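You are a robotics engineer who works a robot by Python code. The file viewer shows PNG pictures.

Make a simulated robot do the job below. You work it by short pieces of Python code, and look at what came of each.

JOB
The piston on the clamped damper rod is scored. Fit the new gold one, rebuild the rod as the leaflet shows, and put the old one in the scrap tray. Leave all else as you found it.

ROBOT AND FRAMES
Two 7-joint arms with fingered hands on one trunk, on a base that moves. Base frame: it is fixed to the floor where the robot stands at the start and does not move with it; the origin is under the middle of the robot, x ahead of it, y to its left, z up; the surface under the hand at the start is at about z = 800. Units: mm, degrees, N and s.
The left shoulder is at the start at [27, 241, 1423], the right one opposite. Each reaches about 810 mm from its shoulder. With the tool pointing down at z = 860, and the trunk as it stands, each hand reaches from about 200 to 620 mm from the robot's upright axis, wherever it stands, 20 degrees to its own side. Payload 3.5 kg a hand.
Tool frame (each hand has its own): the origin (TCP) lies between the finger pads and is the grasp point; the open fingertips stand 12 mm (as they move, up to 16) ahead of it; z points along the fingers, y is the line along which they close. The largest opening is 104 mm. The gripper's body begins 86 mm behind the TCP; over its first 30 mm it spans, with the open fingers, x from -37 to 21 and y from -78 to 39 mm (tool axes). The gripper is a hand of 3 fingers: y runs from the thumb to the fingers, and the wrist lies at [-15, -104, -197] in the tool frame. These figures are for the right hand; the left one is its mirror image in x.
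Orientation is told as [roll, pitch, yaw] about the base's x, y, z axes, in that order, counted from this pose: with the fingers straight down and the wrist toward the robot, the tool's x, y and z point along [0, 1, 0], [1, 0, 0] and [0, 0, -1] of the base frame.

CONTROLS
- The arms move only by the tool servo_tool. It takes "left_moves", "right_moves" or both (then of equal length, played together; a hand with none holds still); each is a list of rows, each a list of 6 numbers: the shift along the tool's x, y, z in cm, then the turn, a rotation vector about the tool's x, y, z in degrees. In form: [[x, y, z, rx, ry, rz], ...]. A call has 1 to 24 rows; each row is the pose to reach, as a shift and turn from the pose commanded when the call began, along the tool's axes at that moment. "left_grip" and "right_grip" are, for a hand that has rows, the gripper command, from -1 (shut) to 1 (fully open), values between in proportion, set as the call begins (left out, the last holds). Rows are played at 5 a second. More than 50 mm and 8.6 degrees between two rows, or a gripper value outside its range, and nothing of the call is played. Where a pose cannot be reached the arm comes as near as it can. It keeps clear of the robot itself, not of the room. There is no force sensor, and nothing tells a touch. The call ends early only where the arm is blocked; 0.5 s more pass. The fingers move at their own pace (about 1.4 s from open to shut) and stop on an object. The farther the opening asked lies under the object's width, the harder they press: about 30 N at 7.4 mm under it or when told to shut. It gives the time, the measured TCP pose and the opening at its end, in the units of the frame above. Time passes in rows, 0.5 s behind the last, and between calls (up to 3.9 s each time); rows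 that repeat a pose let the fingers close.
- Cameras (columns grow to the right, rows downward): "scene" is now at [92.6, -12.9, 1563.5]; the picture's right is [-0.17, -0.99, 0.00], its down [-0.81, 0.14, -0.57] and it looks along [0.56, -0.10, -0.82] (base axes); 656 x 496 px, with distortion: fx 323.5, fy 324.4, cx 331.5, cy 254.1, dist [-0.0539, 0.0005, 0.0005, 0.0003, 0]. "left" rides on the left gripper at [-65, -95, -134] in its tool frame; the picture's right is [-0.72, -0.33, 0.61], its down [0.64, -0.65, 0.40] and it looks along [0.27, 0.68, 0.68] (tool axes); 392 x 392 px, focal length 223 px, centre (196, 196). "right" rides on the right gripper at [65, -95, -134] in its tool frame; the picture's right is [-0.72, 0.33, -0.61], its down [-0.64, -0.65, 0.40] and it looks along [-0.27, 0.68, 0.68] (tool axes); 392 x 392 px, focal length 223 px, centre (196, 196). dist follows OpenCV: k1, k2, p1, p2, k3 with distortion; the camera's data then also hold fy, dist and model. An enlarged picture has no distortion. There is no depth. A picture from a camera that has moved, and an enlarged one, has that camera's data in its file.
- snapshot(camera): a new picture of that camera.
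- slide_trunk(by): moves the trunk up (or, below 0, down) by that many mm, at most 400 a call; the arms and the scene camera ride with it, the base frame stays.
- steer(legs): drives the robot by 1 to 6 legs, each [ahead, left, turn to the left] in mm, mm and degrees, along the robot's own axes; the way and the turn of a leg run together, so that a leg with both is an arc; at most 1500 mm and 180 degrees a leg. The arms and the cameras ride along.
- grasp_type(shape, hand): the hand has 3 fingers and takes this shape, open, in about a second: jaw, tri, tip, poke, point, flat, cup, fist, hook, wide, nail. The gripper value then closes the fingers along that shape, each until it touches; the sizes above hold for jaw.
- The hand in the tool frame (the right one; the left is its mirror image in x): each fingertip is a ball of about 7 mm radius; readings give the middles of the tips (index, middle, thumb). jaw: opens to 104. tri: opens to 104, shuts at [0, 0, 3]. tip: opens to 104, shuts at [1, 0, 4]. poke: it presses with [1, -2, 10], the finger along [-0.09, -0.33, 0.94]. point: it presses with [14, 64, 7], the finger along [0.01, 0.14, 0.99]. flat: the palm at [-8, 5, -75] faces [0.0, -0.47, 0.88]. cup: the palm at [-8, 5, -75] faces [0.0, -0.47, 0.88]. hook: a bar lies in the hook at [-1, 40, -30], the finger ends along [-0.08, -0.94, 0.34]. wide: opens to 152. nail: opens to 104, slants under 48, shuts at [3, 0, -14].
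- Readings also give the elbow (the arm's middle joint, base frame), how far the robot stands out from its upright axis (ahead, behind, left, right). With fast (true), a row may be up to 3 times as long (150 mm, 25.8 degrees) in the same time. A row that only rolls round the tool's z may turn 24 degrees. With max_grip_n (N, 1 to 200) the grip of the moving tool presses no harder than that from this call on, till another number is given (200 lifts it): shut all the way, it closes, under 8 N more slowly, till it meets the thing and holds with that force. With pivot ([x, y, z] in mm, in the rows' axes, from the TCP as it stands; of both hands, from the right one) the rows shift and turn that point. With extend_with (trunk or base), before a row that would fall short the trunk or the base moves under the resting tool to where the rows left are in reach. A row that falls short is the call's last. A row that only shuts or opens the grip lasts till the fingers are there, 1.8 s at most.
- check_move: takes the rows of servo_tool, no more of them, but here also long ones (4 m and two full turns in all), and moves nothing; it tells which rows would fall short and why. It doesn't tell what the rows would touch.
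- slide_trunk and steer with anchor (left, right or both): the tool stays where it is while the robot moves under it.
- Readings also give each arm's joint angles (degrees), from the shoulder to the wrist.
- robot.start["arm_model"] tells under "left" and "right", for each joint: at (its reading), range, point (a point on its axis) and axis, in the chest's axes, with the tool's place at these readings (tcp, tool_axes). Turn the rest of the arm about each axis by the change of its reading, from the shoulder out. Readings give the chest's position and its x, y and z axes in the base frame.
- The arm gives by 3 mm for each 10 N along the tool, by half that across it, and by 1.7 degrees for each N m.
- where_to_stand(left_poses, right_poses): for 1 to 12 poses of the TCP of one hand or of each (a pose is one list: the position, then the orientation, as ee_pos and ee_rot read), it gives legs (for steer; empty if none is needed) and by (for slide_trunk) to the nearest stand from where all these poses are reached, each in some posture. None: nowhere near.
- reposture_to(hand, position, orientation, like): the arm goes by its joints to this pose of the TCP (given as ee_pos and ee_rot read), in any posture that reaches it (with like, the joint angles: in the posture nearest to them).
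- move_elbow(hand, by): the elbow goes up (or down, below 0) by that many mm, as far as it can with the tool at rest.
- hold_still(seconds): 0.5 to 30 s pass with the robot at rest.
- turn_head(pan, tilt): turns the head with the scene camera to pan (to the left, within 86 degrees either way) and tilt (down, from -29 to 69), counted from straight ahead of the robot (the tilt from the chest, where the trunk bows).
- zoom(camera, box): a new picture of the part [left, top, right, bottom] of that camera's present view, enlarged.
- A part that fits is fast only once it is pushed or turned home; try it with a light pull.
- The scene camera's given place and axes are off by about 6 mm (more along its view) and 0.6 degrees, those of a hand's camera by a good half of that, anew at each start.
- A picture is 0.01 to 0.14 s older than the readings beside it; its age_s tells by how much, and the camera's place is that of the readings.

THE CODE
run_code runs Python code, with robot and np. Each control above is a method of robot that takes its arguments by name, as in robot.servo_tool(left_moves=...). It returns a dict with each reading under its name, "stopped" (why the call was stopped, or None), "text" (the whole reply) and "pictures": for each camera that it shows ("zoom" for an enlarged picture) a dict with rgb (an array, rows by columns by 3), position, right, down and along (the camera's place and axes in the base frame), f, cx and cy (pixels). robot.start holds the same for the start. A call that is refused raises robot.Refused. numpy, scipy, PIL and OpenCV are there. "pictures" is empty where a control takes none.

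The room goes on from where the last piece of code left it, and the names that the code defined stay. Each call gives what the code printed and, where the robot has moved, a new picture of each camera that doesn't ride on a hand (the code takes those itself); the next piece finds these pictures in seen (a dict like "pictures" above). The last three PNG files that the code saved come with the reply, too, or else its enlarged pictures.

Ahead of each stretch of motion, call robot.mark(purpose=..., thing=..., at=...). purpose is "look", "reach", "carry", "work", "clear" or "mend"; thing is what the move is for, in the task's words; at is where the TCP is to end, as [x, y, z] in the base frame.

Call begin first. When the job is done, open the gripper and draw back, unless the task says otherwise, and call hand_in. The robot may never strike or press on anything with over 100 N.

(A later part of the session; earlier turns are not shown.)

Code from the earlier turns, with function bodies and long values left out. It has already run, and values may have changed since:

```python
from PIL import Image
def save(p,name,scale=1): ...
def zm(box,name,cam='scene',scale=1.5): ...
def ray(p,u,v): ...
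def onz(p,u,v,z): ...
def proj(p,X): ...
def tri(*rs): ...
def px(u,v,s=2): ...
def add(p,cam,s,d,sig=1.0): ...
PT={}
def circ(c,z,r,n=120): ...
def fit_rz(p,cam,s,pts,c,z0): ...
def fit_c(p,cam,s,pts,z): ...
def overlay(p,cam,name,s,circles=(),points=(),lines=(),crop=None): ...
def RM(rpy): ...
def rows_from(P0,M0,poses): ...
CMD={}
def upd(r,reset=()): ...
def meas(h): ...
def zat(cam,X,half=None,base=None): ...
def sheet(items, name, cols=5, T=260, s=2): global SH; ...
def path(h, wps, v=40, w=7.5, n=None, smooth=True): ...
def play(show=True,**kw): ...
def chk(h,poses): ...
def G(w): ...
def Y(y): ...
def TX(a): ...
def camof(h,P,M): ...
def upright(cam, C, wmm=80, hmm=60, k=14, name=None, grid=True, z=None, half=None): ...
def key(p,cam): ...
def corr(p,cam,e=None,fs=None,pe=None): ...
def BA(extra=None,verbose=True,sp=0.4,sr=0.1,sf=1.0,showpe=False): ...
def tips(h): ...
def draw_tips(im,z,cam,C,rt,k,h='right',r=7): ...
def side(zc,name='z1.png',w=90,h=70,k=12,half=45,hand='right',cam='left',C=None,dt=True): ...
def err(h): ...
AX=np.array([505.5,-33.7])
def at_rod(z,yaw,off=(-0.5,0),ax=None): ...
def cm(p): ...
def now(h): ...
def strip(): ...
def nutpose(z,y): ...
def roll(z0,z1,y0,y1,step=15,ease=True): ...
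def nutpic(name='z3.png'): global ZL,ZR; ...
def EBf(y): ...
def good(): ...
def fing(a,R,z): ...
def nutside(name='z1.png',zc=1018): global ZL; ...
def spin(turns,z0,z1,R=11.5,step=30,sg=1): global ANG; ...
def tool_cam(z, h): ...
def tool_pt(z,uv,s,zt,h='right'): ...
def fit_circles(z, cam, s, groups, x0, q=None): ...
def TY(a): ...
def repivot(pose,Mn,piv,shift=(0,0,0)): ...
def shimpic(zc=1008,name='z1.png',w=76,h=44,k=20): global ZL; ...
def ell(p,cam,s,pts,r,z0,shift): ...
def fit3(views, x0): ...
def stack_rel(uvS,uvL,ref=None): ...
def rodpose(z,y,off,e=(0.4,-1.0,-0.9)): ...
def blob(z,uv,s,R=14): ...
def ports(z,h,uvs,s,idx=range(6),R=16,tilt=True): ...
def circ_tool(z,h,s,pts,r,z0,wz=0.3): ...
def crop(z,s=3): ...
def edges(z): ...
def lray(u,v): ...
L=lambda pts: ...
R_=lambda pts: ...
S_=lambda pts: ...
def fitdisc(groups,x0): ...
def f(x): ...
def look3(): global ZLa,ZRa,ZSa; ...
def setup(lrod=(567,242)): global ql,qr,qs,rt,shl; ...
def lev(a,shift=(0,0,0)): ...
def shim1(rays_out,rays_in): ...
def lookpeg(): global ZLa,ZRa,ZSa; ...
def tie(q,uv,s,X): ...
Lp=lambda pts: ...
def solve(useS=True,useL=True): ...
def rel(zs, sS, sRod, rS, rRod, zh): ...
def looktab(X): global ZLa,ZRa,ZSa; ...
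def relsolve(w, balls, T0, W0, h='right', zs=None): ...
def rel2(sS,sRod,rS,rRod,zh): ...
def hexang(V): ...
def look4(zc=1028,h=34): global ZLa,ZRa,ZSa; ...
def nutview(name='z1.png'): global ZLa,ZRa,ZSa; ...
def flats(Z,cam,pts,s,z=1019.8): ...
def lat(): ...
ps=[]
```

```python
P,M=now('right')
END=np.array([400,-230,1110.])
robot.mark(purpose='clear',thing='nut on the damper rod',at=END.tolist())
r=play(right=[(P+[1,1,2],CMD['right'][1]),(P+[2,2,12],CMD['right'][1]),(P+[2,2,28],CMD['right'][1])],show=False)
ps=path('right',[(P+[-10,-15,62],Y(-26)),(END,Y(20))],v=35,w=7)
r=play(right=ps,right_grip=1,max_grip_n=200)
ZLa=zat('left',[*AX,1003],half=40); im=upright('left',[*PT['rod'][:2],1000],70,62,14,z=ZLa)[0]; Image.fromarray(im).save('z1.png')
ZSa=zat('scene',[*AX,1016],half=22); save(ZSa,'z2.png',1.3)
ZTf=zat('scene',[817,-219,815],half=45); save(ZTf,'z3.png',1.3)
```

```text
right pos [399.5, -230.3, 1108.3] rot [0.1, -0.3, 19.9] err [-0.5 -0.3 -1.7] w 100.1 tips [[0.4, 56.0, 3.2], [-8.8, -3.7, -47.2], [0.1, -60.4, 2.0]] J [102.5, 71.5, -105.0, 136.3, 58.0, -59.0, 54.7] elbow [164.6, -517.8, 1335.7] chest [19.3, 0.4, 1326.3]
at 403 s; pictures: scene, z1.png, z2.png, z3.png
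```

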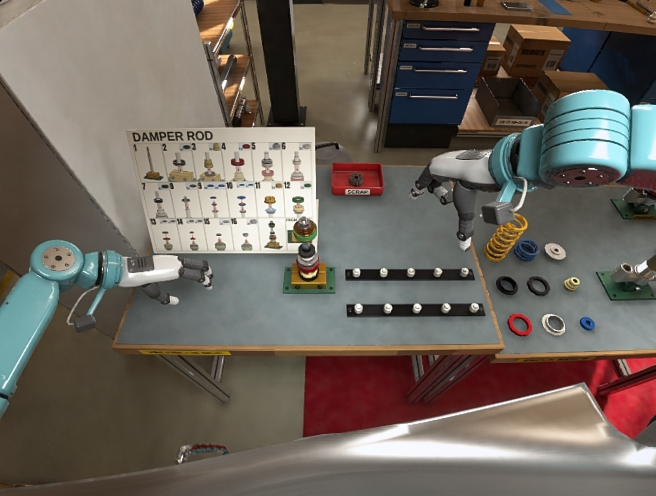

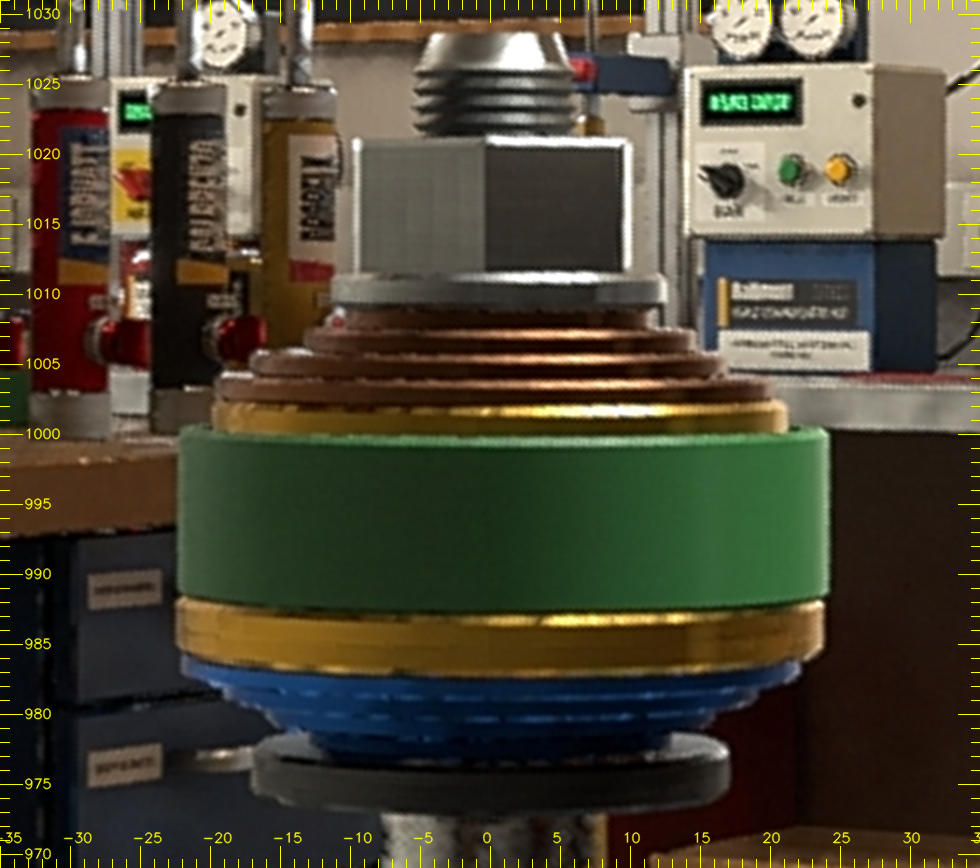

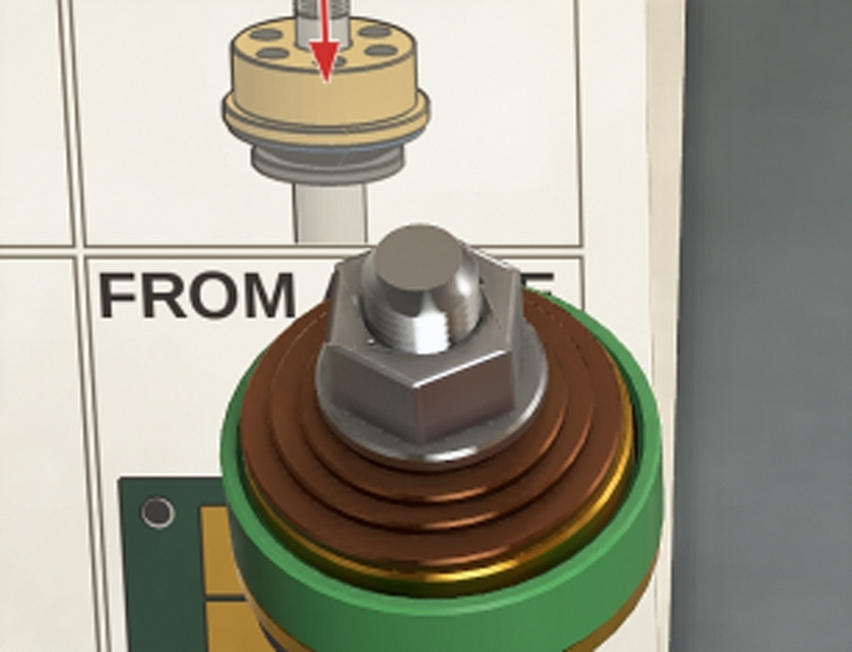

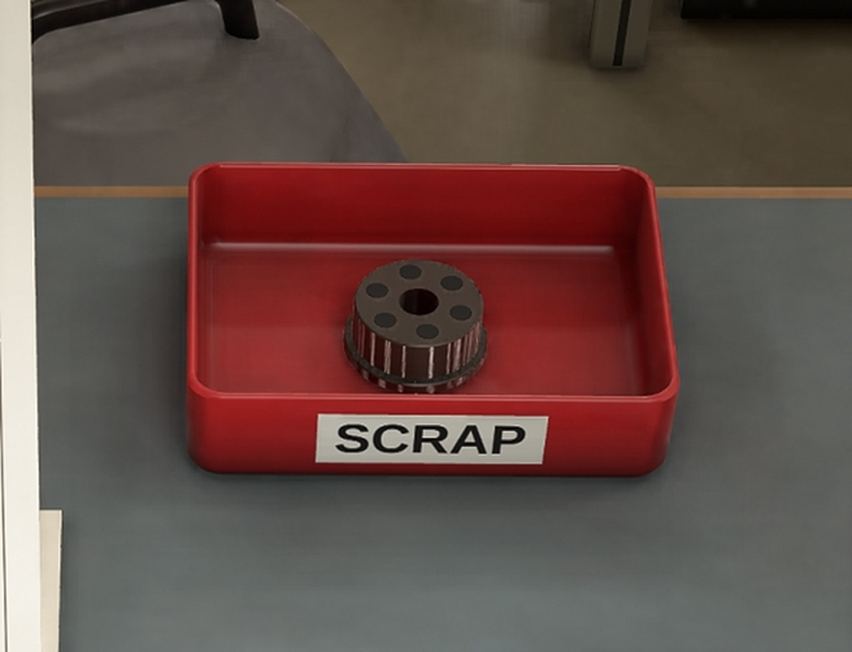

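```python
ENDL=np.array([400,260,1030.])
robot.mark(purpose='clear',thing='damper rod',at=ENDL.tolist())
r=play(left=path('left',[(ENDL,Y(-45)@TX(-8))],v=35,w=7),left_grip=1)
z=robot.zoom(camera='scene',box=[120,120,325,275])['pictures']['zoom']; save(z,'z1.png',1.8)
z=robot.zoom(camera='scene',box=[250,205,380,303])['pictures']['zoom']; save(z,'z2.png',1.4)
Image.fromarray(robot.start['pictures']['scene']['rgb']).save('z3.png')
```

```text
left pos [400.2, 258.3, 1032.2] rot [0.0, -7.8, -45.1] err [ 0.2 -1.7  2.2] w 98.5 tips [[-9.4, 58.2, 3.6], [7.9, 59.2, 3.5], [0.0, -59.7, 1.4]] J [6.4, 57.9, -9.6, 123.2, 69.6, -59.1, -13.2] elbow [75.3, 495.0, 1166.4] chest [17.8, -0.8, 1329.4]
at 404 s; pictures: scene, z1.png, z2.png, z3.png
```

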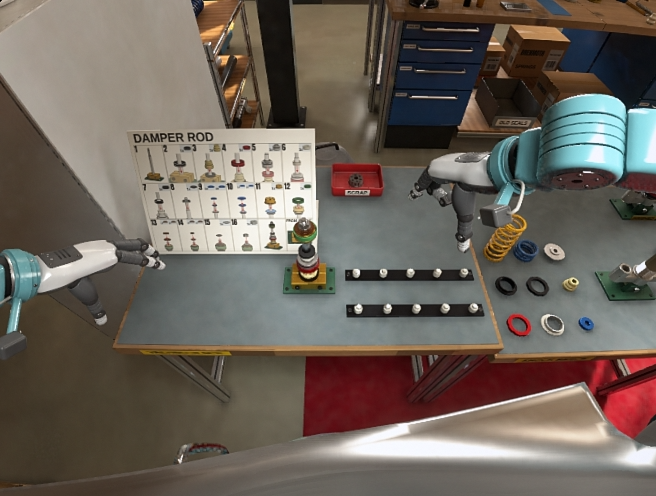

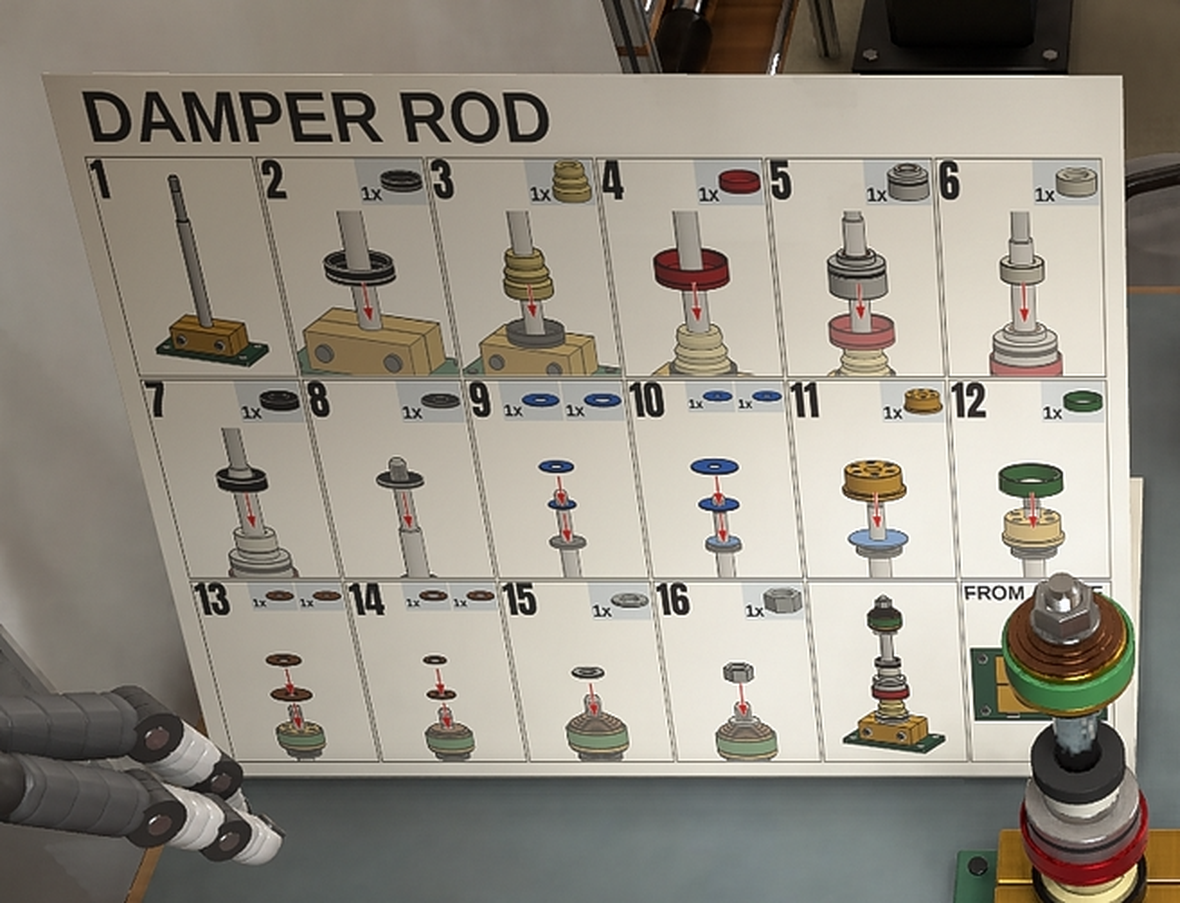

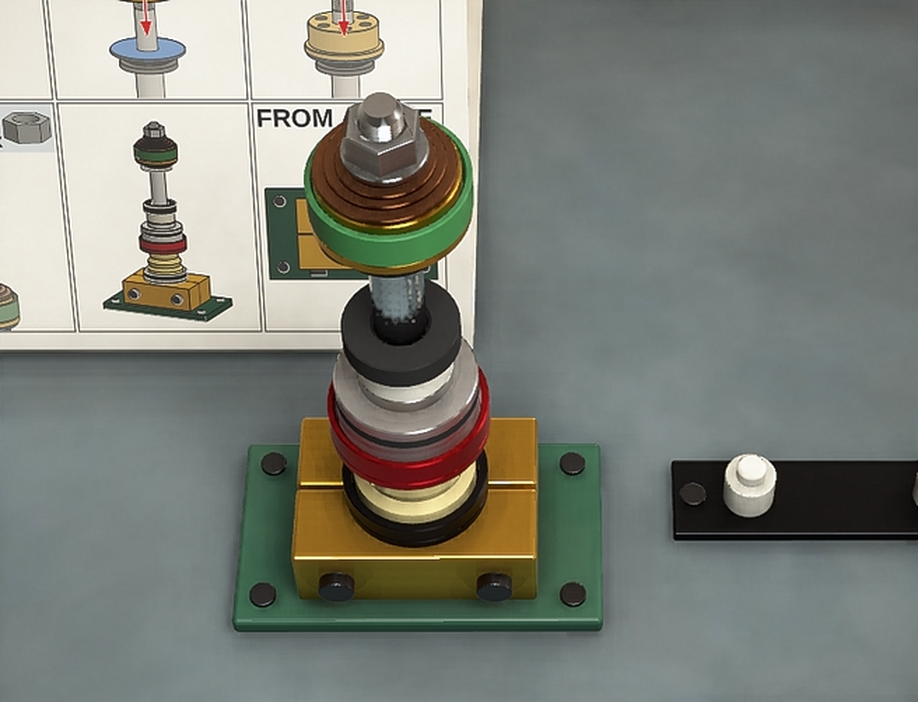

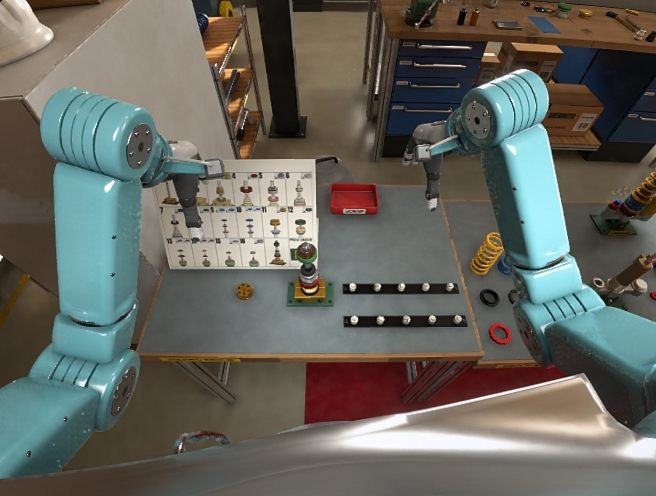

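Request:
hand_in()

```text
Handed in.
```

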